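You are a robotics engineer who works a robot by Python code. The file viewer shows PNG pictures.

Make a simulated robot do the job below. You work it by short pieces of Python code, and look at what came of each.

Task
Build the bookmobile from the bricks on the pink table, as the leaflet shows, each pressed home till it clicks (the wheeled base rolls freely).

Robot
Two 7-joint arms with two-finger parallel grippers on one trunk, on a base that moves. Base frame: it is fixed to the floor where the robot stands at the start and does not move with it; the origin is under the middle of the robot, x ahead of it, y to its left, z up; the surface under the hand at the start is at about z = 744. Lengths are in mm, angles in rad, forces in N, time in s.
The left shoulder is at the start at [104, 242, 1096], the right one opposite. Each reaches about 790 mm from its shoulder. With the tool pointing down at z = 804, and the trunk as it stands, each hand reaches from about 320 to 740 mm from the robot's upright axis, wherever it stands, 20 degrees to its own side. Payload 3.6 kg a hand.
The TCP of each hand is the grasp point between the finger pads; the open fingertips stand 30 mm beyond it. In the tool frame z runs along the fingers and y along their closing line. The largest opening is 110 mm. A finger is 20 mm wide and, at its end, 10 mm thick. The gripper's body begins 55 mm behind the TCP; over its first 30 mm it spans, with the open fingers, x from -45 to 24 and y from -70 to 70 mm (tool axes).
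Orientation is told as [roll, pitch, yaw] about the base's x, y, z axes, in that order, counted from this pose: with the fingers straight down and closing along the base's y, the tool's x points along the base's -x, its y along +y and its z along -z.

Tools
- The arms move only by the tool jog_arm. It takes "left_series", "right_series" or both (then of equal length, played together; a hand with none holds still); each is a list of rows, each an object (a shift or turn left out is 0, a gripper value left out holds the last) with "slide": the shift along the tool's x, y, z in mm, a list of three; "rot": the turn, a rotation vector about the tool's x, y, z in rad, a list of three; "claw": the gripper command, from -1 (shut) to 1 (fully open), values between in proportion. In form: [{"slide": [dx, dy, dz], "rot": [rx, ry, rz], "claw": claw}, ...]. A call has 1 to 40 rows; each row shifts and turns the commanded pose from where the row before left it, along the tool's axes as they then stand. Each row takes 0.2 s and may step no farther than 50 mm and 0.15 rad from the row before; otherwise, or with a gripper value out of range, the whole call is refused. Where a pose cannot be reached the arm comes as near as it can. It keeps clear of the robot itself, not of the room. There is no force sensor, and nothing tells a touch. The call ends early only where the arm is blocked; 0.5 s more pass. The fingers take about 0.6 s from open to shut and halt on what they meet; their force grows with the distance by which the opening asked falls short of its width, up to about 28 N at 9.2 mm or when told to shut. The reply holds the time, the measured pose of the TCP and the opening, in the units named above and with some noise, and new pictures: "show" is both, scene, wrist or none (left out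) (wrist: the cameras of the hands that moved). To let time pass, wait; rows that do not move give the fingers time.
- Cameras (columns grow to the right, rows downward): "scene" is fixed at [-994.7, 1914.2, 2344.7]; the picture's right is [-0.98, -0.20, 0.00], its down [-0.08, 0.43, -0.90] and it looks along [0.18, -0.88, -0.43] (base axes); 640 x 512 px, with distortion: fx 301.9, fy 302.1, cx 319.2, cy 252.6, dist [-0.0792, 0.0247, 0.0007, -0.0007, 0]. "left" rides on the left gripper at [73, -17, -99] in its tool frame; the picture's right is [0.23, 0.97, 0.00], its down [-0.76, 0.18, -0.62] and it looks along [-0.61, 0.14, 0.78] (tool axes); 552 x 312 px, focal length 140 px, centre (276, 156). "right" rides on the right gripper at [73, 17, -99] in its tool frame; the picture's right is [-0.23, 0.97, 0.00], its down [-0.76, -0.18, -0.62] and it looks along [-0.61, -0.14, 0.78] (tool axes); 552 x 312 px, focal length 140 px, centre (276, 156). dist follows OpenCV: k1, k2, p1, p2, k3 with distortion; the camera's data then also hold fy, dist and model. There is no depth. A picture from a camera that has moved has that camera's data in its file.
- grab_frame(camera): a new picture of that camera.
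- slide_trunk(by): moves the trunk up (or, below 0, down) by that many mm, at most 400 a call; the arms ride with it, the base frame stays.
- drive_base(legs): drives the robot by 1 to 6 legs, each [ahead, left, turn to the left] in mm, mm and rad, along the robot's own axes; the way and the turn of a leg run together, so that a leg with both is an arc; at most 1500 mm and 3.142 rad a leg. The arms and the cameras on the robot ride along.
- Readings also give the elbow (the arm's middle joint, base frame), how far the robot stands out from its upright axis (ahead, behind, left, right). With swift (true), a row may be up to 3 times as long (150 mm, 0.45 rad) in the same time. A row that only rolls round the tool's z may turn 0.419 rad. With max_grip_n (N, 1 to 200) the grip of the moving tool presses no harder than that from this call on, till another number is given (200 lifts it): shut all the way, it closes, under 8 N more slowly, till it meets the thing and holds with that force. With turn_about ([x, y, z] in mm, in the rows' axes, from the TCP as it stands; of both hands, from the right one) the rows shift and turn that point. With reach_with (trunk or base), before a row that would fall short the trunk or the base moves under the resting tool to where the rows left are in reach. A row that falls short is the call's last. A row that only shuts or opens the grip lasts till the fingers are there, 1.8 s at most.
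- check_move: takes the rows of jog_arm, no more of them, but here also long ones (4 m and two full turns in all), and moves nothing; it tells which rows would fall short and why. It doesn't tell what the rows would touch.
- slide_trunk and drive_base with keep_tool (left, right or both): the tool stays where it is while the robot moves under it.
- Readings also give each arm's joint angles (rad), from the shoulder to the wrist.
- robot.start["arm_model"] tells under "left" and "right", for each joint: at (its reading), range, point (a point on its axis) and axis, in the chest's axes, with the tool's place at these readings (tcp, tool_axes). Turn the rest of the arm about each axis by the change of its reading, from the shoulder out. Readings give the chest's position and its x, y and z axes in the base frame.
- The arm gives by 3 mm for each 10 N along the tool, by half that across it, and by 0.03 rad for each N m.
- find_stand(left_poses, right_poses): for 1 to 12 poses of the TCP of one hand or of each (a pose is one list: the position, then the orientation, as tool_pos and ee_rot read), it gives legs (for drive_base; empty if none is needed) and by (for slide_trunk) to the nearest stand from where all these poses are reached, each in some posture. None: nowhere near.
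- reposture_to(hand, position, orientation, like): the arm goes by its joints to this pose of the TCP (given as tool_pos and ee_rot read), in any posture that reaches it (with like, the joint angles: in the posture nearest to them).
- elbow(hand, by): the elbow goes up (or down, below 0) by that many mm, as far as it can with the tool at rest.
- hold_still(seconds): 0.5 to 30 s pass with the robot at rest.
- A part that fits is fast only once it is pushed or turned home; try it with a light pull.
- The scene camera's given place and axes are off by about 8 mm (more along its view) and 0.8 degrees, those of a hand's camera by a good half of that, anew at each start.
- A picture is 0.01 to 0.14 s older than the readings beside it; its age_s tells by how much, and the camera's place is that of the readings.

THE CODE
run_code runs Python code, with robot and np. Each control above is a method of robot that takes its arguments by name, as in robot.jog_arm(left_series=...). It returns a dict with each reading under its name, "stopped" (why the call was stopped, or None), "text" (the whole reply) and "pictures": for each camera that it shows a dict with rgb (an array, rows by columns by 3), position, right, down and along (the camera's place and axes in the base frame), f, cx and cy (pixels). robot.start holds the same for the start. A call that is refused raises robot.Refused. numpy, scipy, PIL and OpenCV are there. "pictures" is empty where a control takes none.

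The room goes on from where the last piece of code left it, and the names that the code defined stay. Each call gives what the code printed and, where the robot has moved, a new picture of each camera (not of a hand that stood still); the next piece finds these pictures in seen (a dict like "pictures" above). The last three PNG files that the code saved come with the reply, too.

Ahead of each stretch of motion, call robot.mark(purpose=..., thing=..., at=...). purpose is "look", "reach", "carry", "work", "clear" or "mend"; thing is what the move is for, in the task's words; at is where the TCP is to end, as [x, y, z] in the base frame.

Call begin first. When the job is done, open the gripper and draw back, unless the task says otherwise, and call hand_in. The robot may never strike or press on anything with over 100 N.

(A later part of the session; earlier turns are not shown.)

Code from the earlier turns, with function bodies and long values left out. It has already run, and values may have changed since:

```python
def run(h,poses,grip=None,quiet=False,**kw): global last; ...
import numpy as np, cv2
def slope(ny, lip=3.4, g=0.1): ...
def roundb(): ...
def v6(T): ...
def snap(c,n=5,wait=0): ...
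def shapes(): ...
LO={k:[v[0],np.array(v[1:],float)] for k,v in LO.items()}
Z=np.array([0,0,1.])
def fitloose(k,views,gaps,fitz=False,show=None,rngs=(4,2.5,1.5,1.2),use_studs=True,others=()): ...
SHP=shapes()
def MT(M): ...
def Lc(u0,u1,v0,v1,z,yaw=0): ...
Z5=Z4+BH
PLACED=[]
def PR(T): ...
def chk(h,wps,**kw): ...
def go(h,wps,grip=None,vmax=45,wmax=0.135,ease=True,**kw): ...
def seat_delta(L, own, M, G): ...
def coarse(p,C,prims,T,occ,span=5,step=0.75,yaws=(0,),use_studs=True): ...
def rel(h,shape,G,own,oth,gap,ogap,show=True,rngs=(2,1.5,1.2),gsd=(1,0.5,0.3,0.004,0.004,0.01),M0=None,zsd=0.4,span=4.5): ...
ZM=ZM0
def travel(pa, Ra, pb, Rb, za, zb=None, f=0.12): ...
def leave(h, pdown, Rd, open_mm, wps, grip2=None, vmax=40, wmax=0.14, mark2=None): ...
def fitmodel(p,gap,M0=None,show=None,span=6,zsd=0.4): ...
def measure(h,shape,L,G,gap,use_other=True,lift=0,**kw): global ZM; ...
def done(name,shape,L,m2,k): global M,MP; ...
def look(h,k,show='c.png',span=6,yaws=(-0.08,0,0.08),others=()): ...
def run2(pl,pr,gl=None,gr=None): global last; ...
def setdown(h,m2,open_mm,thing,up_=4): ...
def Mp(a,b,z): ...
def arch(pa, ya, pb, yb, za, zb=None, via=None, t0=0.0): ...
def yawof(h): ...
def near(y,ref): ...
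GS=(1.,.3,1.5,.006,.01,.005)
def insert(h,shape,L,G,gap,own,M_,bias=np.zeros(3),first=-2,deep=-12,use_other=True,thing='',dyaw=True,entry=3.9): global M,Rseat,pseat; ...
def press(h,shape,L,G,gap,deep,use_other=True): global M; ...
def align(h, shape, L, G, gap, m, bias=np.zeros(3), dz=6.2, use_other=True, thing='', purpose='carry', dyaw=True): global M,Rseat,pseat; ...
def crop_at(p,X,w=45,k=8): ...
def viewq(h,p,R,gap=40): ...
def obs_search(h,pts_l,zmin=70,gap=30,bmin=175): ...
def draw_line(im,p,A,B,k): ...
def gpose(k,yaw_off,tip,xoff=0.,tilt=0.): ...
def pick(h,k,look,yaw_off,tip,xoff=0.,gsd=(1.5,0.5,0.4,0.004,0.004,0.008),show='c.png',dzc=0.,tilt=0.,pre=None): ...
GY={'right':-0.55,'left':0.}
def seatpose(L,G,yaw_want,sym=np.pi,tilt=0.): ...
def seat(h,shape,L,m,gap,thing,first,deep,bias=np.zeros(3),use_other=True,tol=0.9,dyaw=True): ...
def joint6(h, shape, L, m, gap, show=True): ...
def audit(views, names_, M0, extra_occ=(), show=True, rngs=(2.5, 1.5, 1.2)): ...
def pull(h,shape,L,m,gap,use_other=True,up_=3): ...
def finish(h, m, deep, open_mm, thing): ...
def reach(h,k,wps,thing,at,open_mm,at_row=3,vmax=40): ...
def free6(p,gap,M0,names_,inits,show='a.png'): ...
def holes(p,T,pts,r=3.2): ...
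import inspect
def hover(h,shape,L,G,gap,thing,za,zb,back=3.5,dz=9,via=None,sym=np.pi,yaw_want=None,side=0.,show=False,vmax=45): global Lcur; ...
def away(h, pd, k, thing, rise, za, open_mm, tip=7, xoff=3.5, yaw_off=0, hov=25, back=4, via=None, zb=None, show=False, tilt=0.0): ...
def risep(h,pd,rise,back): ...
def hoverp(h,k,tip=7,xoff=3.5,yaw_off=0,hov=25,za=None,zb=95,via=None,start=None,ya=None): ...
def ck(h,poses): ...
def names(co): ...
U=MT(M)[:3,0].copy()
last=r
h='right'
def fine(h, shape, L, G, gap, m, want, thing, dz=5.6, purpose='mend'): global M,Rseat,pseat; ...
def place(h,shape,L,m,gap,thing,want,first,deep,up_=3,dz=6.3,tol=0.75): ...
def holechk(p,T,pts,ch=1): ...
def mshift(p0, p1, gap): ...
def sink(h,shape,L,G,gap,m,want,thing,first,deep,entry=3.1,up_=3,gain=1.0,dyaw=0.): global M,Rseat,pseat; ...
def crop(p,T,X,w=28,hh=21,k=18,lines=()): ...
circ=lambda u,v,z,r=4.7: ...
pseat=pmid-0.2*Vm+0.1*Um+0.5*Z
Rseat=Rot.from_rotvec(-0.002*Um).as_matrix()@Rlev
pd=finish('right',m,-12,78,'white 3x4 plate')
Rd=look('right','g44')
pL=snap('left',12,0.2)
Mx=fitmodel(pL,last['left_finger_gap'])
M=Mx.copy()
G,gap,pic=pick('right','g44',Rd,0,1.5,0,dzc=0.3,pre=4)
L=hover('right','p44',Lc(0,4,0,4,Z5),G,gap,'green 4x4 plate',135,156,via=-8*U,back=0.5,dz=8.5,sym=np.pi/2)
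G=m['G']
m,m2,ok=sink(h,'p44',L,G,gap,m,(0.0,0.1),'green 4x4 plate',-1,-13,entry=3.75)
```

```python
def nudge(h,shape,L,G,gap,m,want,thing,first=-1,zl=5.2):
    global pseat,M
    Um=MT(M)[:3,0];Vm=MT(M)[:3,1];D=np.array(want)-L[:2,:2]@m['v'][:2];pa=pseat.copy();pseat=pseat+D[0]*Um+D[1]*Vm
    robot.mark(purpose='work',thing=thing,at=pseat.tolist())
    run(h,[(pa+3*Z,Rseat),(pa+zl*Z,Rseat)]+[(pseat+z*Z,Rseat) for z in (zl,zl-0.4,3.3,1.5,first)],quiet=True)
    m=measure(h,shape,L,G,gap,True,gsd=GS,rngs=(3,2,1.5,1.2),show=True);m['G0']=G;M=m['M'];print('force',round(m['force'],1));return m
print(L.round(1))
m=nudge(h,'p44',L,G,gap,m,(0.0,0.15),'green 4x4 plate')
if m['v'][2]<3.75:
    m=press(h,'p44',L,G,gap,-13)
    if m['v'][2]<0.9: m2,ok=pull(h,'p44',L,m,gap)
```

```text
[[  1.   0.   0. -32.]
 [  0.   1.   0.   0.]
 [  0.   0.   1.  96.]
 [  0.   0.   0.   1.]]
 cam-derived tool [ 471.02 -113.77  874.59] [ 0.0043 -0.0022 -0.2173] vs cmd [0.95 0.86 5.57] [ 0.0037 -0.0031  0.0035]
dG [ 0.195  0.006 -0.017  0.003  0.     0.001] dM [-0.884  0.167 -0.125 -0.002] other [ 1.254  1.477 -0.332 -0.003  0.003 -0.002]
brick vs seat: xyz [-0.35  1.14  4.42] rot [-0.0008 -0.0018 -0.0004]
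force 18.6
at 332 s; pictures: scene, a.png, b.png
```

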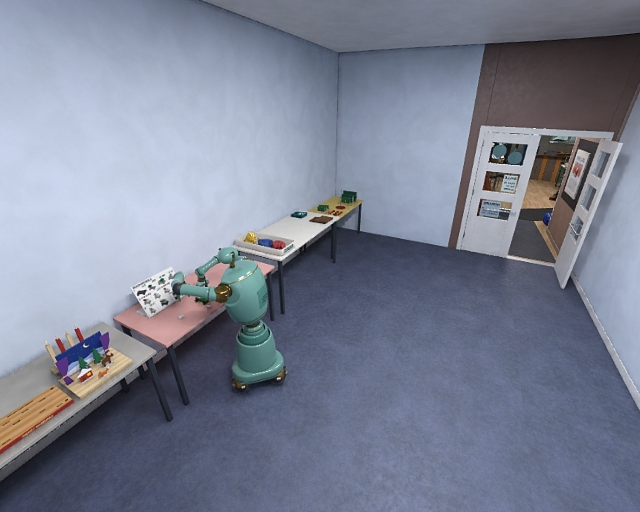

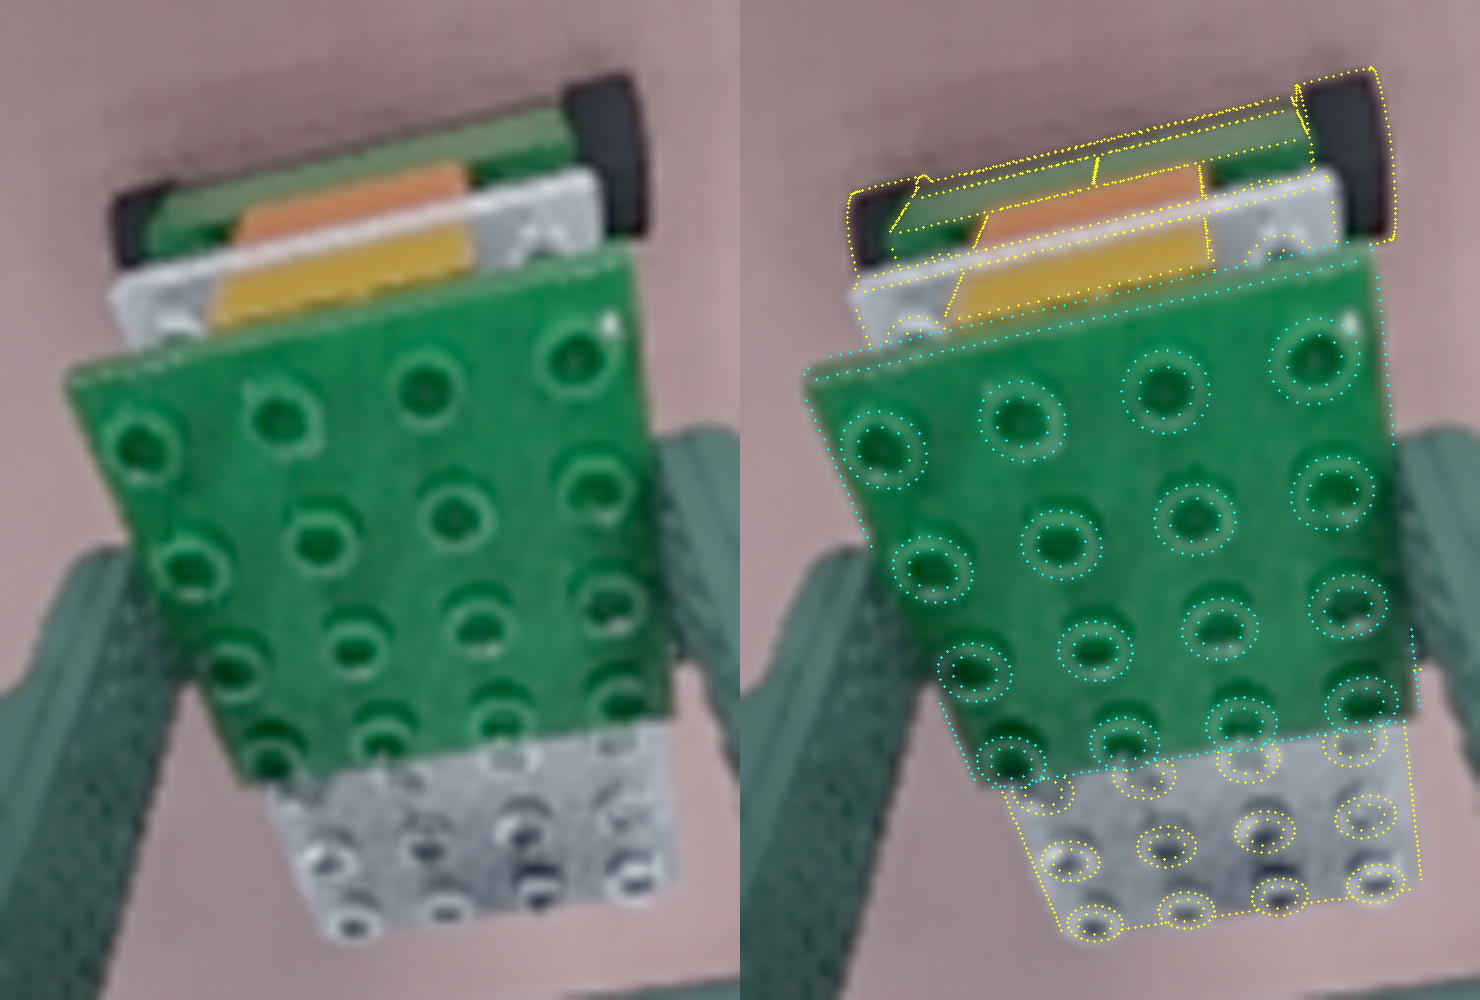

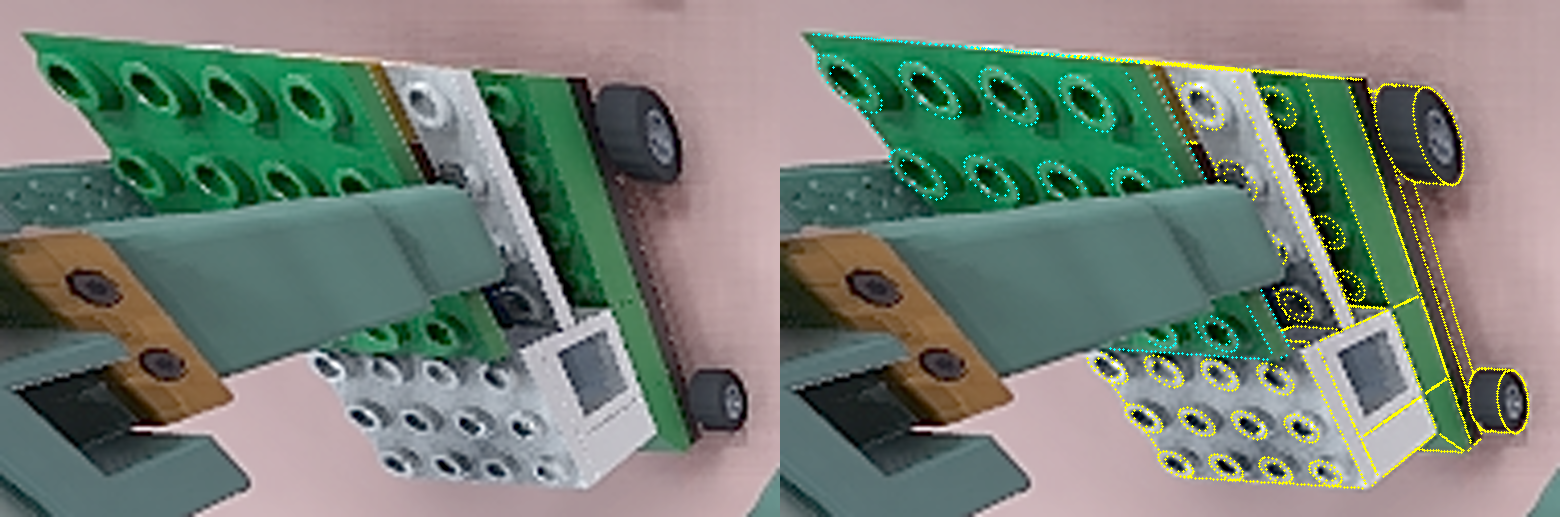

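```python
Um=MT(M)[:3,0];Vm=MT(M)[:3,1];pa=pseat.copy();pseat=pa-1.4*Vm+0.15*Um
robot.mark(purpose='work',thing='green 4x4 plate',at=pseat.tolist())
run(h,[(pa+1.5*Z,Rseat),(pa+3.0*Z,Rseat)]+[(pa+f*(pseat-pa)+z*Z,Rseat) for f,z in((0.35,3.0),(0.7,2.8),(1,2.5),(1,1.5))],quiet=True)
m=measure(h,'p44',L,G,gap,True,gsd=GS,rngs=(3,2,1.5,1.2),show=True);m['G0']=G;M=m['M'];print('force',round(m['force'],1))
```

```text
cam-derived tool [ 470.48 -115.27  873.23] [ 0.0047 -0.0029 -0.2147] vs cmd [0.57 0.76 1.72] [ 0.004  -0.0038  0.0061]
dG [ 0.353  0.037 -0.277  0.003  0.002  0.001] dM [-0.641 -0.284 -0.453  0.005] other [ 1.173  2.644 -1.11  -0.004 -0.001 -0.   ]
brick vs seat: xyz [-0.14  0.18  3.65] rot [-0.0003 -0.0009 -0.0032]
force 5.7
at 334 s; pictures: scene, a.png, b.png
```

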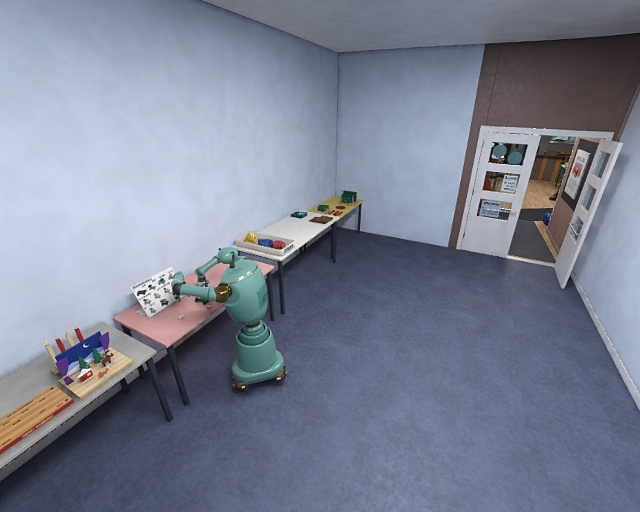

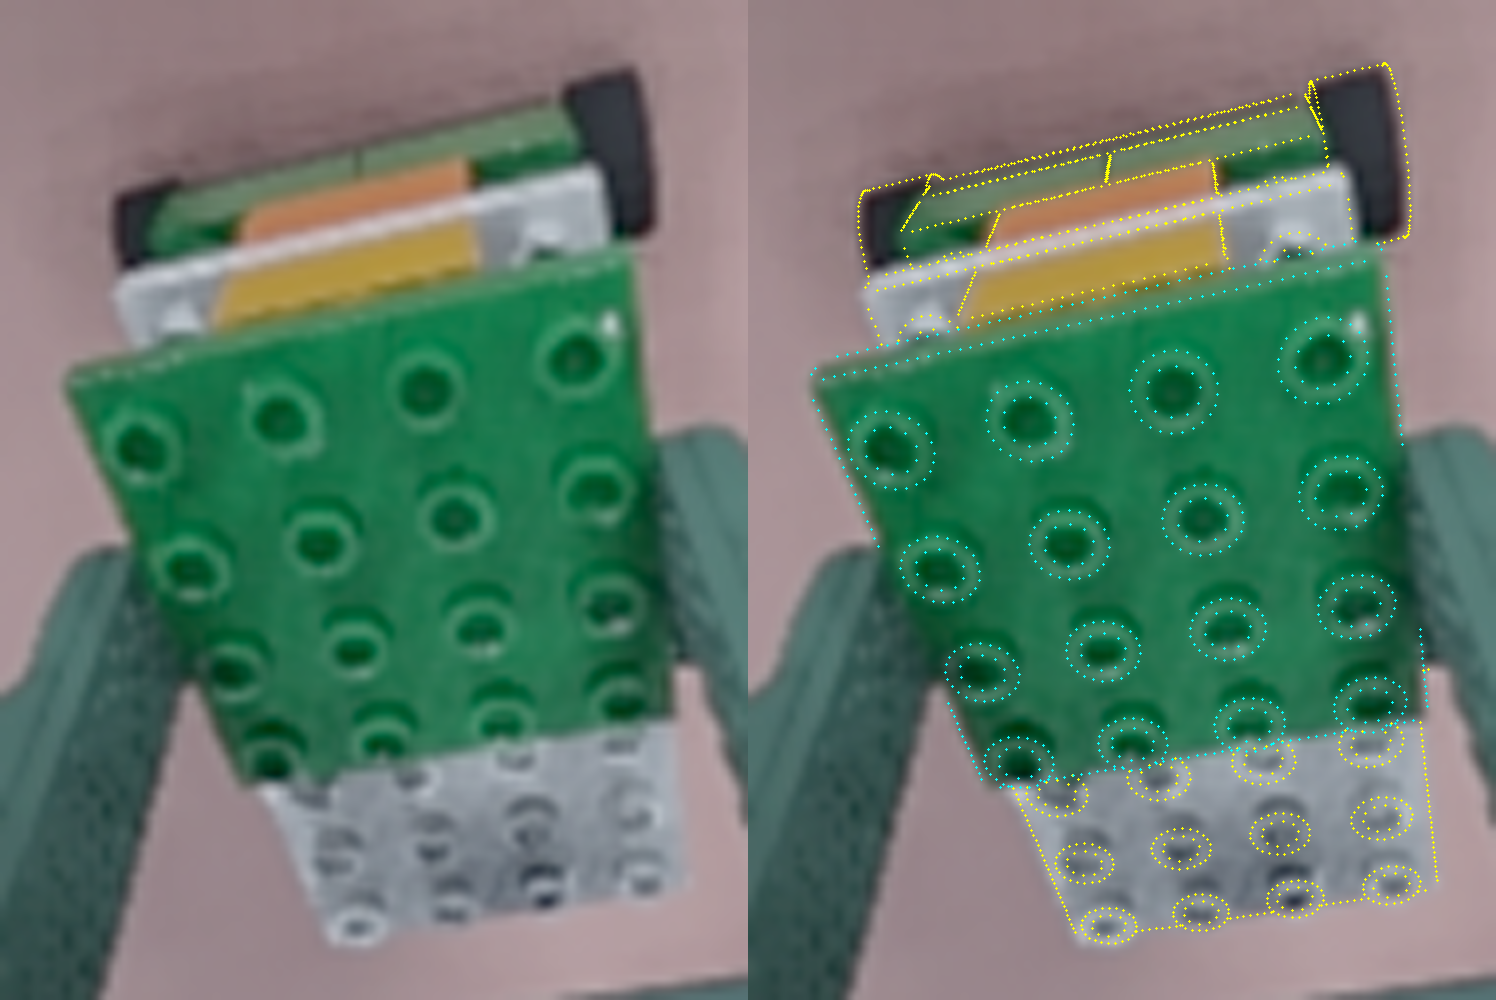

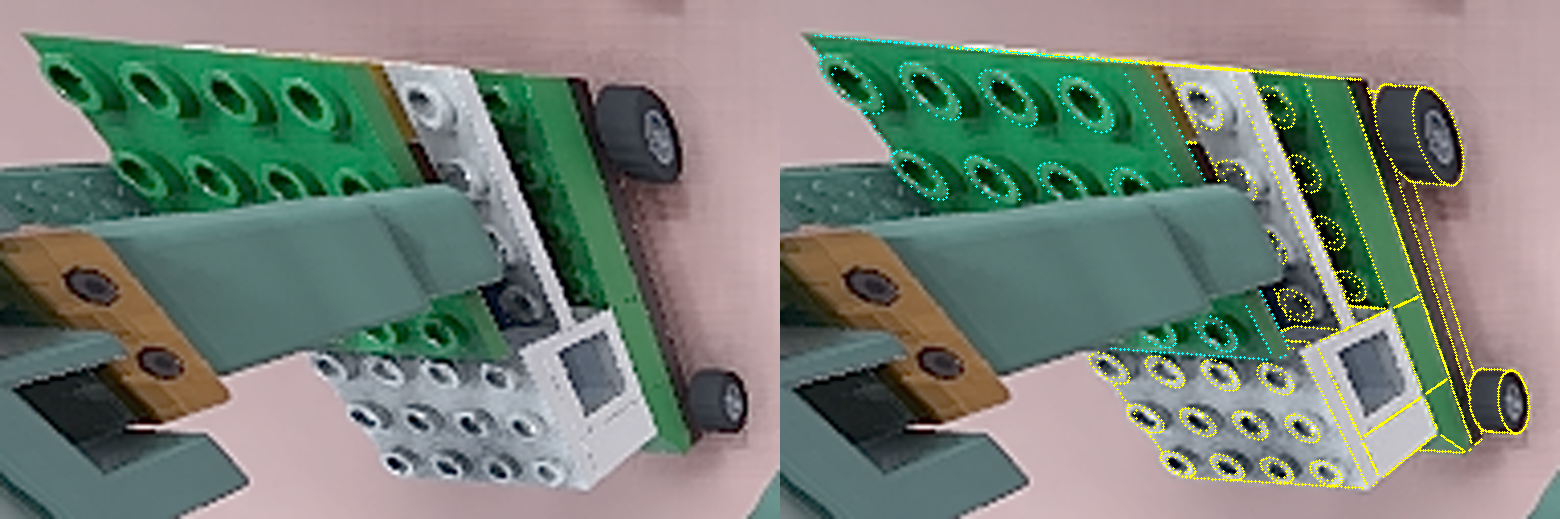

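```python
m=press(h,'p44',L,G,gap,-13)
if m['v'][2]<0.9: m2,ok=pull(h,'p44',L,m,gap)
```

```text
cam-derived tool [ 471.67 -115.81  869.98] [ 0.0077 -0.0056 -0.2158] vs cmd [ 1.76  0.22 12.97] [ 0.0063 -0.0072  0.005 ]
dG [ 0.15   0.051 -0.267  0.004  0.002  0.   ] dM [ 1.342 -0.673 -0.461  0.   ] other [ 2.224  0.559 -0.254 -0.002 -0.    -0.004]
brick vs seat: xyz [-0.02  0.38  0.4 ] rot [ 0.0012 -0.0035 -0.0032]
force 43.2
 cam-derived tool [ 471.88 -116.66  871.53] [ 0.005   0.0013 -0.2148] vs cmd [ 1.97 -0.63 -1.49] [0.0051 0.0001 0.006 ]
dG [ 0.3    0.114 -0.377  0.004  0.002  0.001] dM [-0.276 -0.993 -1.336  0.003] other [ 1.467  2.334 -1.054 -0.002 -0.002 -0.001]
brick vs seat: xyz [0.05 0.7  0.83] rot [-0.0014  0.0032 -0.0059]
model [-0.134 -0.001 -0.459 -0.006  0.017 -0.006] joint [-0.079  0.024  0.162 -0.008 -0.008 -0.002] other [ 1.359  2.184 -1.73  -0.007  0.011 -0.005]
pull: hand rose by 1.54 model by 1.23 holds
at 336 s; pictures: scene, a.png, b.png
```

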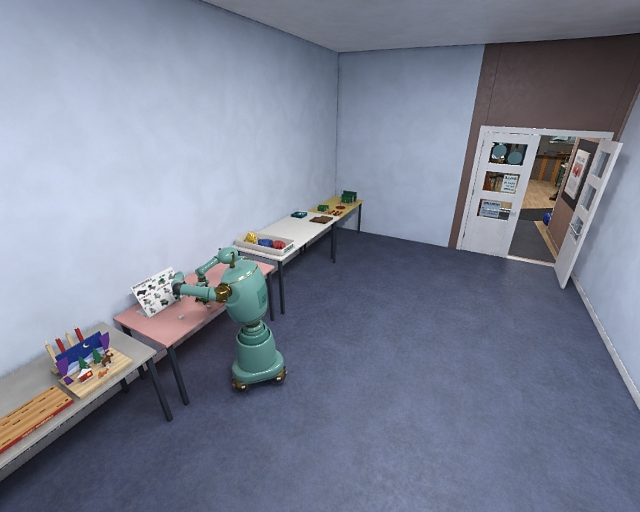

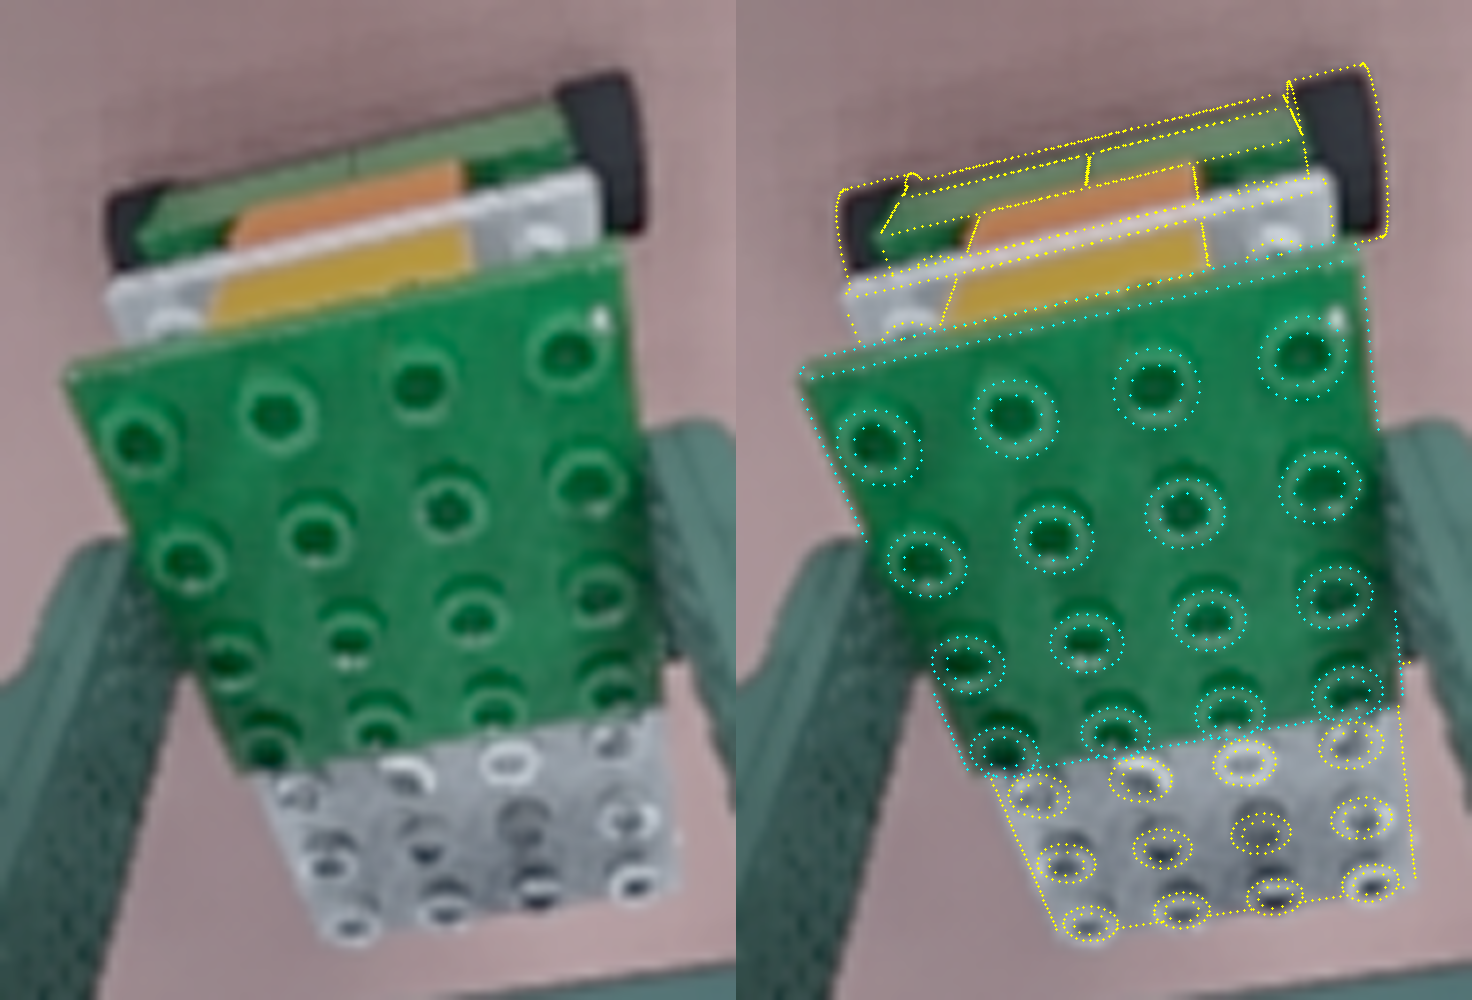

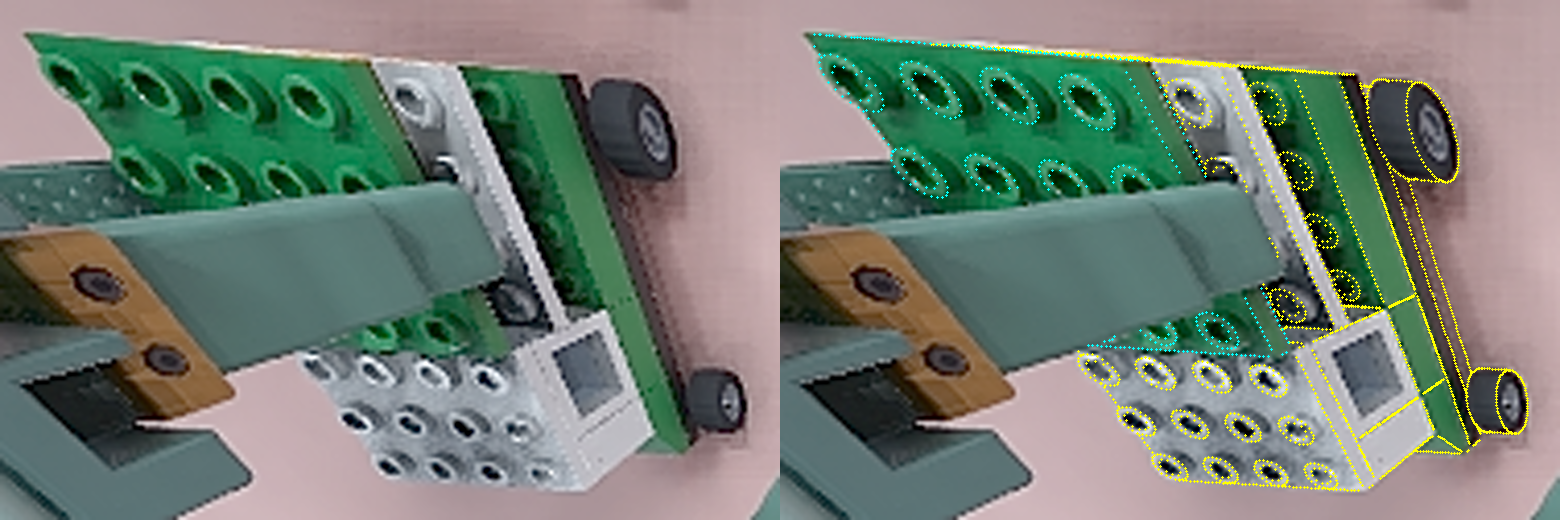

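```python
pd=finish('right',m,-13,78,'green 4x4 plate')
done('P3','p44',L,m2,'g44')
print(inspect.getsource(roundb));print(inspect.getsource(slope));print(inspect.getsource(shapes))
LO['rnd'][1][2]=-0.2
away('right',pd,'rnd','orange round brick',30,158,38,tip=9,xoff=0,hov=26,zb=100,back=0,show=True)
away('right',pd,'rnd','orange round brick',30,158,38,tip=9,xoff=0,hov=26,zb=100,back=0)
Rd=look('right','rnd',yaws=(0,));print(LO['rnd'])
pL=snap('left',12,0.2)
Mx=fitmodel(pL,last['left_finger_gap'])
x=audit([(pL,last['left_finger_gap'])],['P2','P3','P1'],Mx)
```

```text
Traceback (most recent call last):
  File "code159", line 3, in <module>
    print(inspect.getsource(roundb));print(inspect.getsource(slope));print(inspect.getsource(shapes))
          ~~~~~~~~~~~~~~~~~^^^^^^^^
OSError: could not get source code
at 338 s; pictures: scene, right
```

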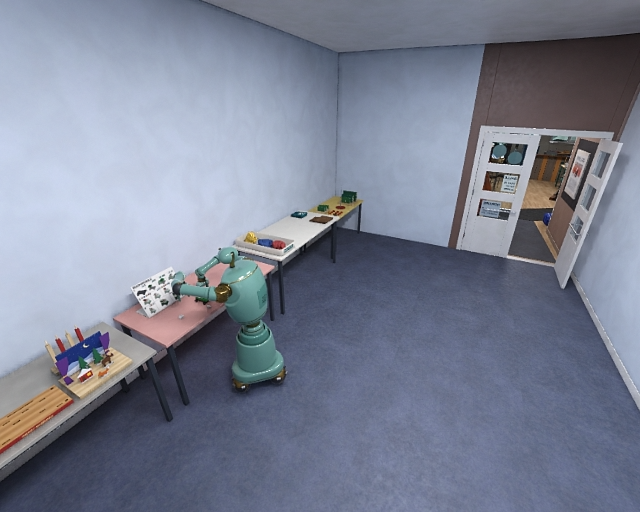

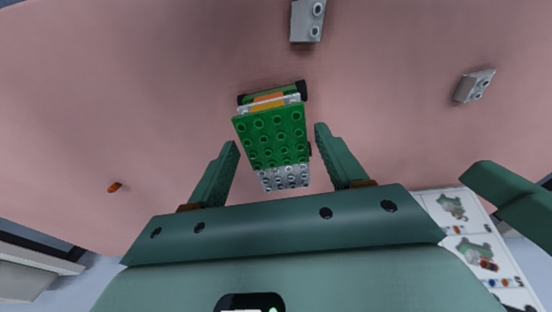

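```python
print([{k:(np.round(v,1).tolist() if isinstance(v,np.ndarray) else v) for k,v in q.items() if k not in('E','eq')} for q in SHP['rnd']])
print(np.round(SHP['s2'][0]['V'],1).tolist(),[np.round(q['c'],1).tolist() for q in SHP['s2'][1:] if 'c' in q])
LO['rnd'][1][2]=-0.2
away('right',pd,'rnd','orange round brick',30,158,38,tip=9,xoff=0,hov=26,zb=100,back=0,show=True)
away('right',pd,'rnd','orange round brick',30,158,38,tip=9,xoff=0,hov=26,zb=100,back=0)
Rd=look('right','rnd',yaws=(0,));print(LO['rnd'])
pL=snap('left',12,0.2)
Mx=fitmodel(pL,last['left_finger_gap'])
x=audit([(pL,last['left_finger_gap'])],['P2','P3','P1'],Mx)
```

```text
[{'t': 'cyl', 'c': [0.0, 0.0, 0.0], 'ax': [0.0, 0.0, 1.0], 'a': [0.0, 1.0, 0.0], 'b': [-1.0, 0.0, 0.0], 'r': 7.9, 'h': 19.2, 'stud': False}, {'t': 'cyl', 'c': [0.0, 0.0, 19.2], 'ax': [0.0, 0.0, 1.0], 'a': [0.0, 1.0, 0.0], 'b': [-1.0, 0.0, 0.0], 'r': 4.7, 'h': 4.5, 'stud': True, 'hole': 2.9}]
[[-15.9, -15.9, 0.0], [15.9, -15.9, 0.0], [15.9, -15.9, 5.8], [0.0, -15.9, 19.2], [-15.9, -15.9, 19.2], [-15.9, 15.9, 0.0], [15.9, 15.9, 0.0], [15.9, 15.9, 5.8], [0.0, 15.9, 19.2], [-15.9, 15.9, 19.2]] [[-8.0, -8.0, 19.2], [-8.0, 8.0, 19.2]]
[-33.    1.2 132.4] -0.22
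[-33.    1.2 142.9] -0.22
[-33.    1.2 157.9] -0.22
[-29.8 -13.1 162.8] -0.22
[-22.6 -44.5 159. ] -0.22
[-14.  -81.6 152.5] -0.22
[  -5.5 -118.6  146.1] -0.21
[   3.  -155.7  139.6] -0.21
[  11.5 -192.8  133.2] -0.21
[  20.  -229.9  126.7] -0.21
[  28.5 -266.9  120.2] -0.21
[  37.1 -304.   113.8] -0.2
[  45.6 -341.1  107.3] -0.2
[  54.1 -378.1  100.9] -0.2
[  58.9 -399.1   80.7] -0.2
[  58.9 -399.1   65.3] -0.2
right [477.8, -527.2, 804.6] [0.002, 0.005, -0.201] gap 37.8 err [ 1.5 -0.5 -2.5] [ 0.003  0.005 -0.001]
 cam-derived tool [ 478.61 -527.02  804.64] [ 0.0009  0.002  -0.2026] vs cmd [ 2.3  -0.28 -2.42] [ 0.0013  0.0018 -0.0026]
fit [476.614, -525.779, -0.514, 742.06] 
 sd [0.254, 0.242, 0.074, 0.01] 
 n,med [(75, 0.24)]
['rnd', array([ 476.6141, -525.7793,   -0.5136])]
model [ 501.326 -125.821  742.249   -0.214]
P1 [ 0.117  0.018 -0.861  0.009 -0.009  0.004]
P2 [-0.055 -0.021 -0.101 -0.02  -0.01  -0.   ]
P3 [-0.137  0.009 -0.266 -0.017 -0.006 -0.001]
at 342 s; pictures: scene, right, c.png, a.png
```

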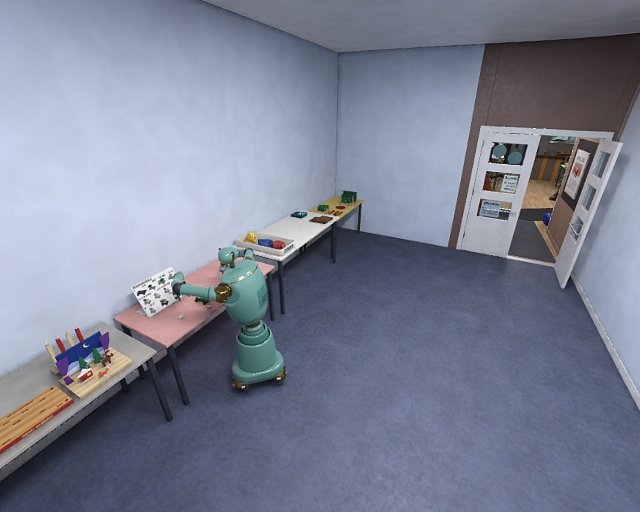

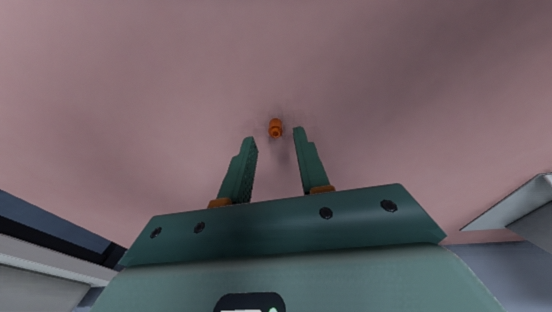

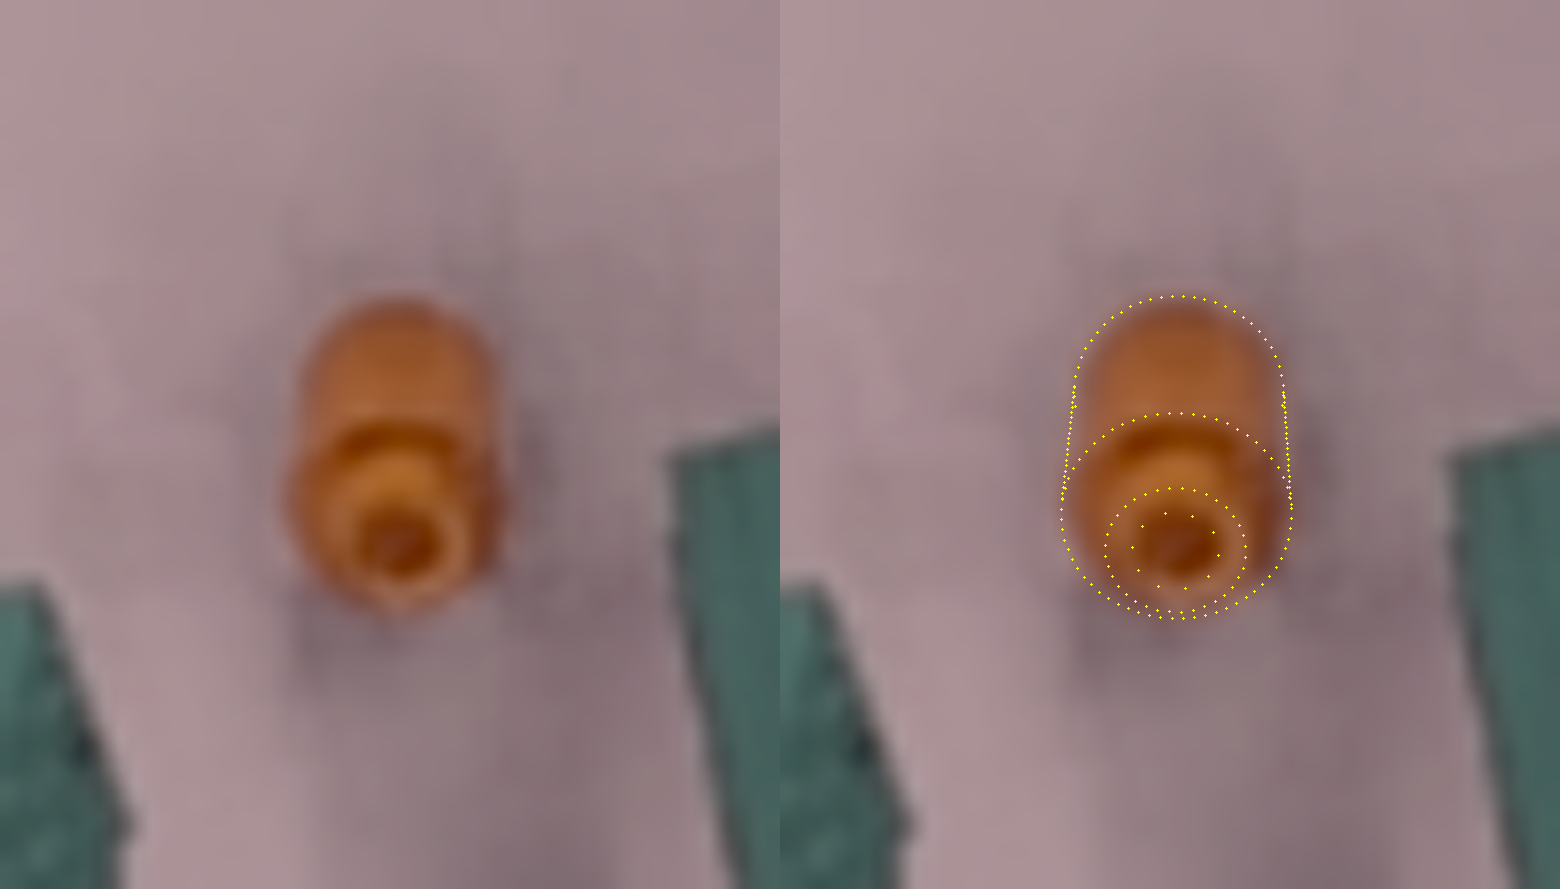

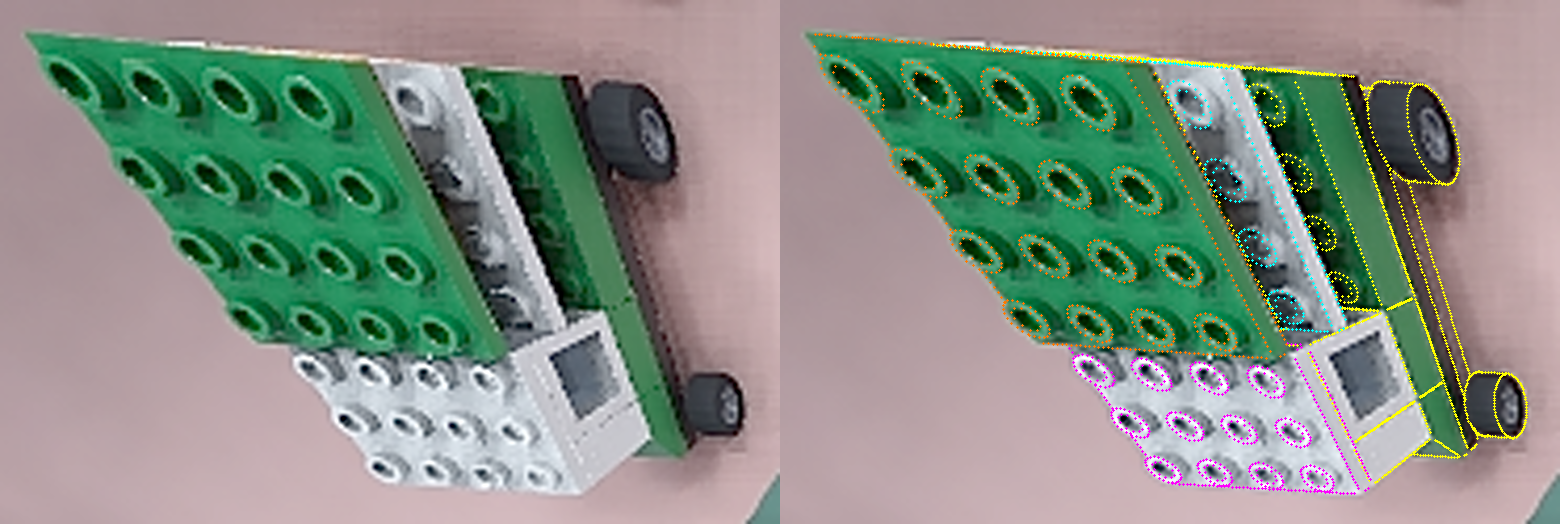

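```python
import inspect
from PIL import Image
print(type(Rd), Rd.keys() if isinstance(Rd,dict) else '')
import os,glob
print(sorted(glob.glob('*.png'),key=os.path.getmtime)[-60:])
print(os.getcwd())
print(SHP.keys()); print(SHP['rnd']); print(SHP['s2'])
print(GS,GY)
for n,s,L in PLACED: print(n,s,L[:3,3].round(1), round(np.arctan2(L[1,0],L[0,0]),2))
```

```text
<class 'dict'> dict_keys(['position', 'right', 'down', 'along', 'f', 'cx', 'cy', 'age_s', 'rgb', 'h'])
['b.png', 'c.png', 'a.png']
/workdir/runs/start0
dict_keys(['b42', 'b24', 's4', 's2', 'book', 'win', 'scr', 'p44', 'p34', 'rnd'])
[{'t': 'cyl', 'c': array([0., 0., 0.]), 'ax': array([0., 0., 1.]), 'a': array([0., 1., 0.]), 'b': array([-1.,  0.,  0.]), 'r': 7.9, 'h': 19.2, 'eq': array([[  0.   ,   1.   ,   0.   ,  -7.584],
       [ -0.5  ,   0.866,   0.   ,  -7.584],
       [ -0.866,   0.5  ,   0.   ,  -7.584],
       [ -1.   ,   0.   ,   0.   ,  -7.584],
       [ -0.866,  -0.5  ,   0.   ,  -7.584],
       [ -0.5  ,  -0.866,   0.   ,  -7.584],
       [ -0.   ,  -1.   ,   0.   ,  -7.584],
       [  0.5  ,  -0.866,  -0.   ,  -7.584],
       [  0.866,  -0.5  ,  -0.   ,  -7.584],
       [  1.   ,  -0.   ,  -0.   ,  -7.584],
       [  0.866,   0.5  ,   0.   ,  -7.584],
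       [  0.5  ,   0.866,   0.   ,  -7.584],
       [  0.   ,   0.   ,   1.   , -19.2  ],
       [ -0.   ,  -0.   ,  -1.   ,   0.   ]]), 'stud': False}, {'t': 'cyl', 'c': array([ 0. ,  0. , 19.2]), 'ax': array([0., 0., 1.]), 'a': array([0., 1., 0.]), 'b': array([-1.,  0.,  0.]), 'r': 4.7, 'h': 4.5, 'eq': array([[  0.   ,   1.   ,   0.   ,  -4.512],
       [ -0.5  ,   0.866,   0.   ,  -4.512],
       [ -0.866,   0.5  ,   0.   ,  -4.512],
       [ -1.   ,   0.   ,   0.   ,  -4.512],
       [ -0.866,  -0.5  ,   0.   ,  -4.512],
       [ -0.5  ,  -0.866,   0.   ,  -4.512],
       [ -0.   ,  -1.   ,   0.   ,  -4.512],
       [  0.5  ,  -0.866,  -0.   ,  -4.512],
       [  0.866,  -0.5  ,  -0.   ,  -4.512],
       [  1.   ,  -0.   ,  -0.   ,  -4.512],
       [  0.866,   0.5  ,   0.   ,  -4.512],
       [  0.5  ,   0.866,   0.   ,  -4.512],
       [  0.   ,   0.   ,   1.   , -23.7  ],
       [ -0.   ,  -0.   ,  -1.   ,  19.2  ]]), 'stud': True, 'hole': 2.9}]
[{'t': 'poly', 'V': array([[-15.9, -15.9,   0. ],
       [ 15.9, -15.9,   0. ],
       [ 15.9, -15.9,   5.8],
       [  0. , -15.9,  19.2],
       [-15.9, -15.9,  19.2],
       [-15.9,  15.9,   0. ],
       [ 15.9,  15.9,   0. ],
       [ 15.9,  15.9,   5.8],
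       [  0. ,  15.9,  19.2],
       [-15.9,  15.9,  19.2]]), 'E': [(0, 1), (1, 2), (2, 3), (3, 4), (4, 0), (5, 6), (6, 7), (7, 8), (8, 9), (9, 5), (0, 5), (1, 6), (2, 7), (3, 8), (4, 9)], 'eq': array([[ -1.    ,  -0.    ,  -0.    , -15.9   ],
       [  0.    ,  -1.    ,  -0.    , -15.9   ],
       [ -0.    ,  -0.    ,  -1.    ,  -0.    ],
       [ -0.    ,  -0.    ,   1.    , -19.2   ],
       [  0.    ,   1.    ,  -0.    , -15.9   ],
       [  0.6444,  -0.    ,   0.7647, -14.6815],
       [  1.    ,  -0.    ,  -0.    , -15.9   ]])}, {'t': 'cyl', 'c': array([-8. , -8. , 19.2]), 'ax': array([0., 0., 1.]), 'a': array([0., 1., 0.]), 'b': array([-1.,  0.,  0.]), 'r': 4.7, 'h': 4.5, 'eq': array([[  0.    ,   1.    ,   0.    ,   3.488 ],
       [ -0.5   ,   0.866 ,   0.    ,  -1.5838],
       [ -0.866 ,   0.5   ,   0.    ,  -7.4402],
       [ -1.    ,   0.    ,   0.    , -12.512 ],
       [ -0.866 ,  -0.5   ,   0.    , -15.4402],
       [ -0.5   ,  -0.866 ,   0.    , -15.4402],
       [ -0.    ,  -1.    ,   0.    , -12.512 ],
       [  0.5   ,  -0.866 ,  -0.    ,  -7.4402],
       [  0.866 ,  -0.5   ,  -0.    ,  -1.5838],
       [  1.    ,  -0.    ,  -0.    ,   3.488 ],
       [  0.866 ,   0.5   ,   0.    ,   6.4162],
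       [  0.5   ,   0.866 ,   0.    ,   6.4162],
       [  0.    ,   0.    ,   1.    , -23.7   ],
       [ -0.    ,  -0.    ,  -1.    ,  19.2   ]]), 'stud': True, 'hole': 2.9}, {'t': 'cyl', 'c': array([-8. ,  8. , 19.2]), 'ax': array([0., 0., 1.]), 'a': array([0., 1., 0.]), 'b': array([-1.,  0.,  0.]), 'r': 4.7, 'h': 4.5, 'eq': array([[  0.    ,   1.    ,   0.    , -12.512 ],
       [ -0.5   ,   0.866 ,   0.    , -15.4402],
       [ -0.866 ,   0.5   ,   0.    , -15.4402],
       [ -1.    ,   0.    ,   0.    , -12.512 ],
       [ -0.866 ,  -0.5   ,   0.    ,  -7.4402],
       [ -0.5   ,  -0.866 ,   0.    ,  -1.5838],
       [ -0.    ,  -1.    ,   0.    ,   3.488 ],
       [  0.5   ,  -0.866 ,  -0.    ,   6.4162],
       [  0.866 ,  -0.5   ,  -0.    ,   6.4162],
       [  1.    ,  -0.    ,  -0.    ,   3.488 ],
       [  0.866 ,   0.5   ,   0.    ,  -1.5838],
       [  0.5   ,   0.866 ,   0.    ,  -7.4402],
       [  0.    ,   0.    ,   1.    , -23.7   ],
       [ -0.    ,  -0.    ,  -1.    ,  19.2   ]]), 'stud': True, 'hole': 2.9}]
(1.0, 0.3, 1.5, 0.006, 0.01, 0.005) {'right': -0.55, 'left': 0.0}
A b42 [-32.  16.  32.] 0.0
B b42 [-32. -16.  32.] 3.14
C b24 [16.  0. 32.] 0.0
S s4 [48.  0. 32.] 0.0
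W1 win [16.  24.  51.2] 3.14
W2 win [ 16.  -24.   51.2] 0.0
SC scr [40.   0.  51.2] 0.0
R3 book [-8.   0.  51.2] 0.0
Y2 book [-24.    0.   51.2] 0.0
B1 book [-40.    0.   51.2] 0.0
O0 book [-56.    0.   51.2] 0.0
P1 p44 [-32.    0.   70.4] 0.0
B3 book [-8.   0.  76.8] 0.0
O2 book [-24.    0.   76.8] 0.0
R1 book [-40.    0.   76.8] 0.0
Y0 book [-56.    0.   76.8] 0.0
P2 p34 [24.   0.  89.6] 0.0
P3 p44 [-32.   0.  96.] 0.0
at 342 s; pictures: none, as the robot has not moved
```

```python
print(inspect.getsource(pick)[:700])
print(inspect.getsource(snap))
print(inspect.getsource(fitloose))
pl=snap('left',4);pr=snap('right',4)
Image.fromarray(np.clip(pl['rgb'],0,255).astype(np.uint8)).resize((1104,624),Image.LANCZOS).save('a.png')
Image.fromarray(np.clip(pr['rgb'],0,255).astype(np.uint8)).resize((1104,624),Image.LANCZOS).save('b.png')
s=robot.grab_frame(camera='scene')
print(s.keys())
Image.fromarray(s['pictures']['scene']['rgb']).resize((1280,1024),Image.LANCZOS).save('c.png')
```

```text
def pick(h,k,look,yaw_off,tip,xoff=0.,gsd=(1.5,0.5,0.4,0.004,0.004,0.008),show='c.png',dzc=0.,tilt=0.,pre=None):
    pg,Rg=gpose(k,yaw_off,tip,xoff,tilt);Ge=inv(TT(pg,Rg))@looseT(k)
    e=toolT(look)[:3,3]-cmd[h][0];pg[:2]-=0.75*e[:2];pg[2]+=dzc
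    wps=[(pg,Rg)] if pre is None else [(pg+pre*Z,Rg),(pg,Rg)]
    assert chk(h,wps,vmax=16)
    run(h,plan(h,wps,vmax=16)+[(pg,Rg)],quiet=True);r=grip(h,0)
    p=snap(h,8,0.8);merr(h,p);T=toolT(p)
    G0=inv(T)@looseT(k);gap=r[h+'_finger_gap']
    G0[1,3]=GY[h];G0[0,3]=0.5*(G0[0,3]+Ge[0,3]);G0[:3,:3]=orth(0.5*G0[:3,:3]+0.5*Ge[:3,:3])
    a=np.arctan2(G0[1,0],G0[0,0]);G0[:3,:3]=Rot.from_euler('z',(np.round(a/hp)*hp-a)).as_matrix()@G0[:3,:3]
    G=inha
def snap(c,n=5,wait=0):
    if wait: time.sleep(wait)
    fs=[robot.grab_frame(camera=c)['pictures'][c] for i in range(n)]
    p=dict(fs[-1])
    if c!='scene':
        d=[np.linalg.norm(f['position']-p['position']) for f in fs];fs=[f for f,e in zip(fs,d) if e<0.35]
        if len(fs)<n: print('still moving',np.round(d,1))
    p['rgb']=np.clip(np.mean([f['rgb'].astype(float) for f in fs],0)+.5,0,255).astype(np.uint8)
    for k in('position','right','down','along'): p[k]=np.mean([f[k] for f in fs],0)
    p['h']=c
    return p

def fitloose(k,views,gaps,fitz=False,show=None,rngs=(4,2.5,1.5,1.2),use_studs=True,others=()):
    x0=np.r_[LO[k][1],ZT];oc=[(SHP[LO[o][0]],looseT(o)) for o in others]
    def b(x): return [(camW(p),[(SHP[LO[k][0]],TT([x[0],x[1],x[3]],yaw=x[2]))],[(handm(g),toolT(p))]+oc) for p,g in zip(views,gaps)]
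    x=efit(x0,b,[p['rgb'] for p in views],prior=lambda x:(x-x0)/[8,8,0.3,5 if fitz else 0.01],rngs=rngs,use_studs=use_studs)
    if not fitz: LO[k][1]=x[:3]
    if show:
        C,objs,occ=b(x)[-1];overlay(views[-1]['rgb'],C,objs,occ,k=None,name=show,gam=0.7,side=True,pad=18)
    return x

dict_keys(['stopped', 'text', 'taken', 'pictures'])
at 342 s; pictures: a.png, b.png, c.png
```

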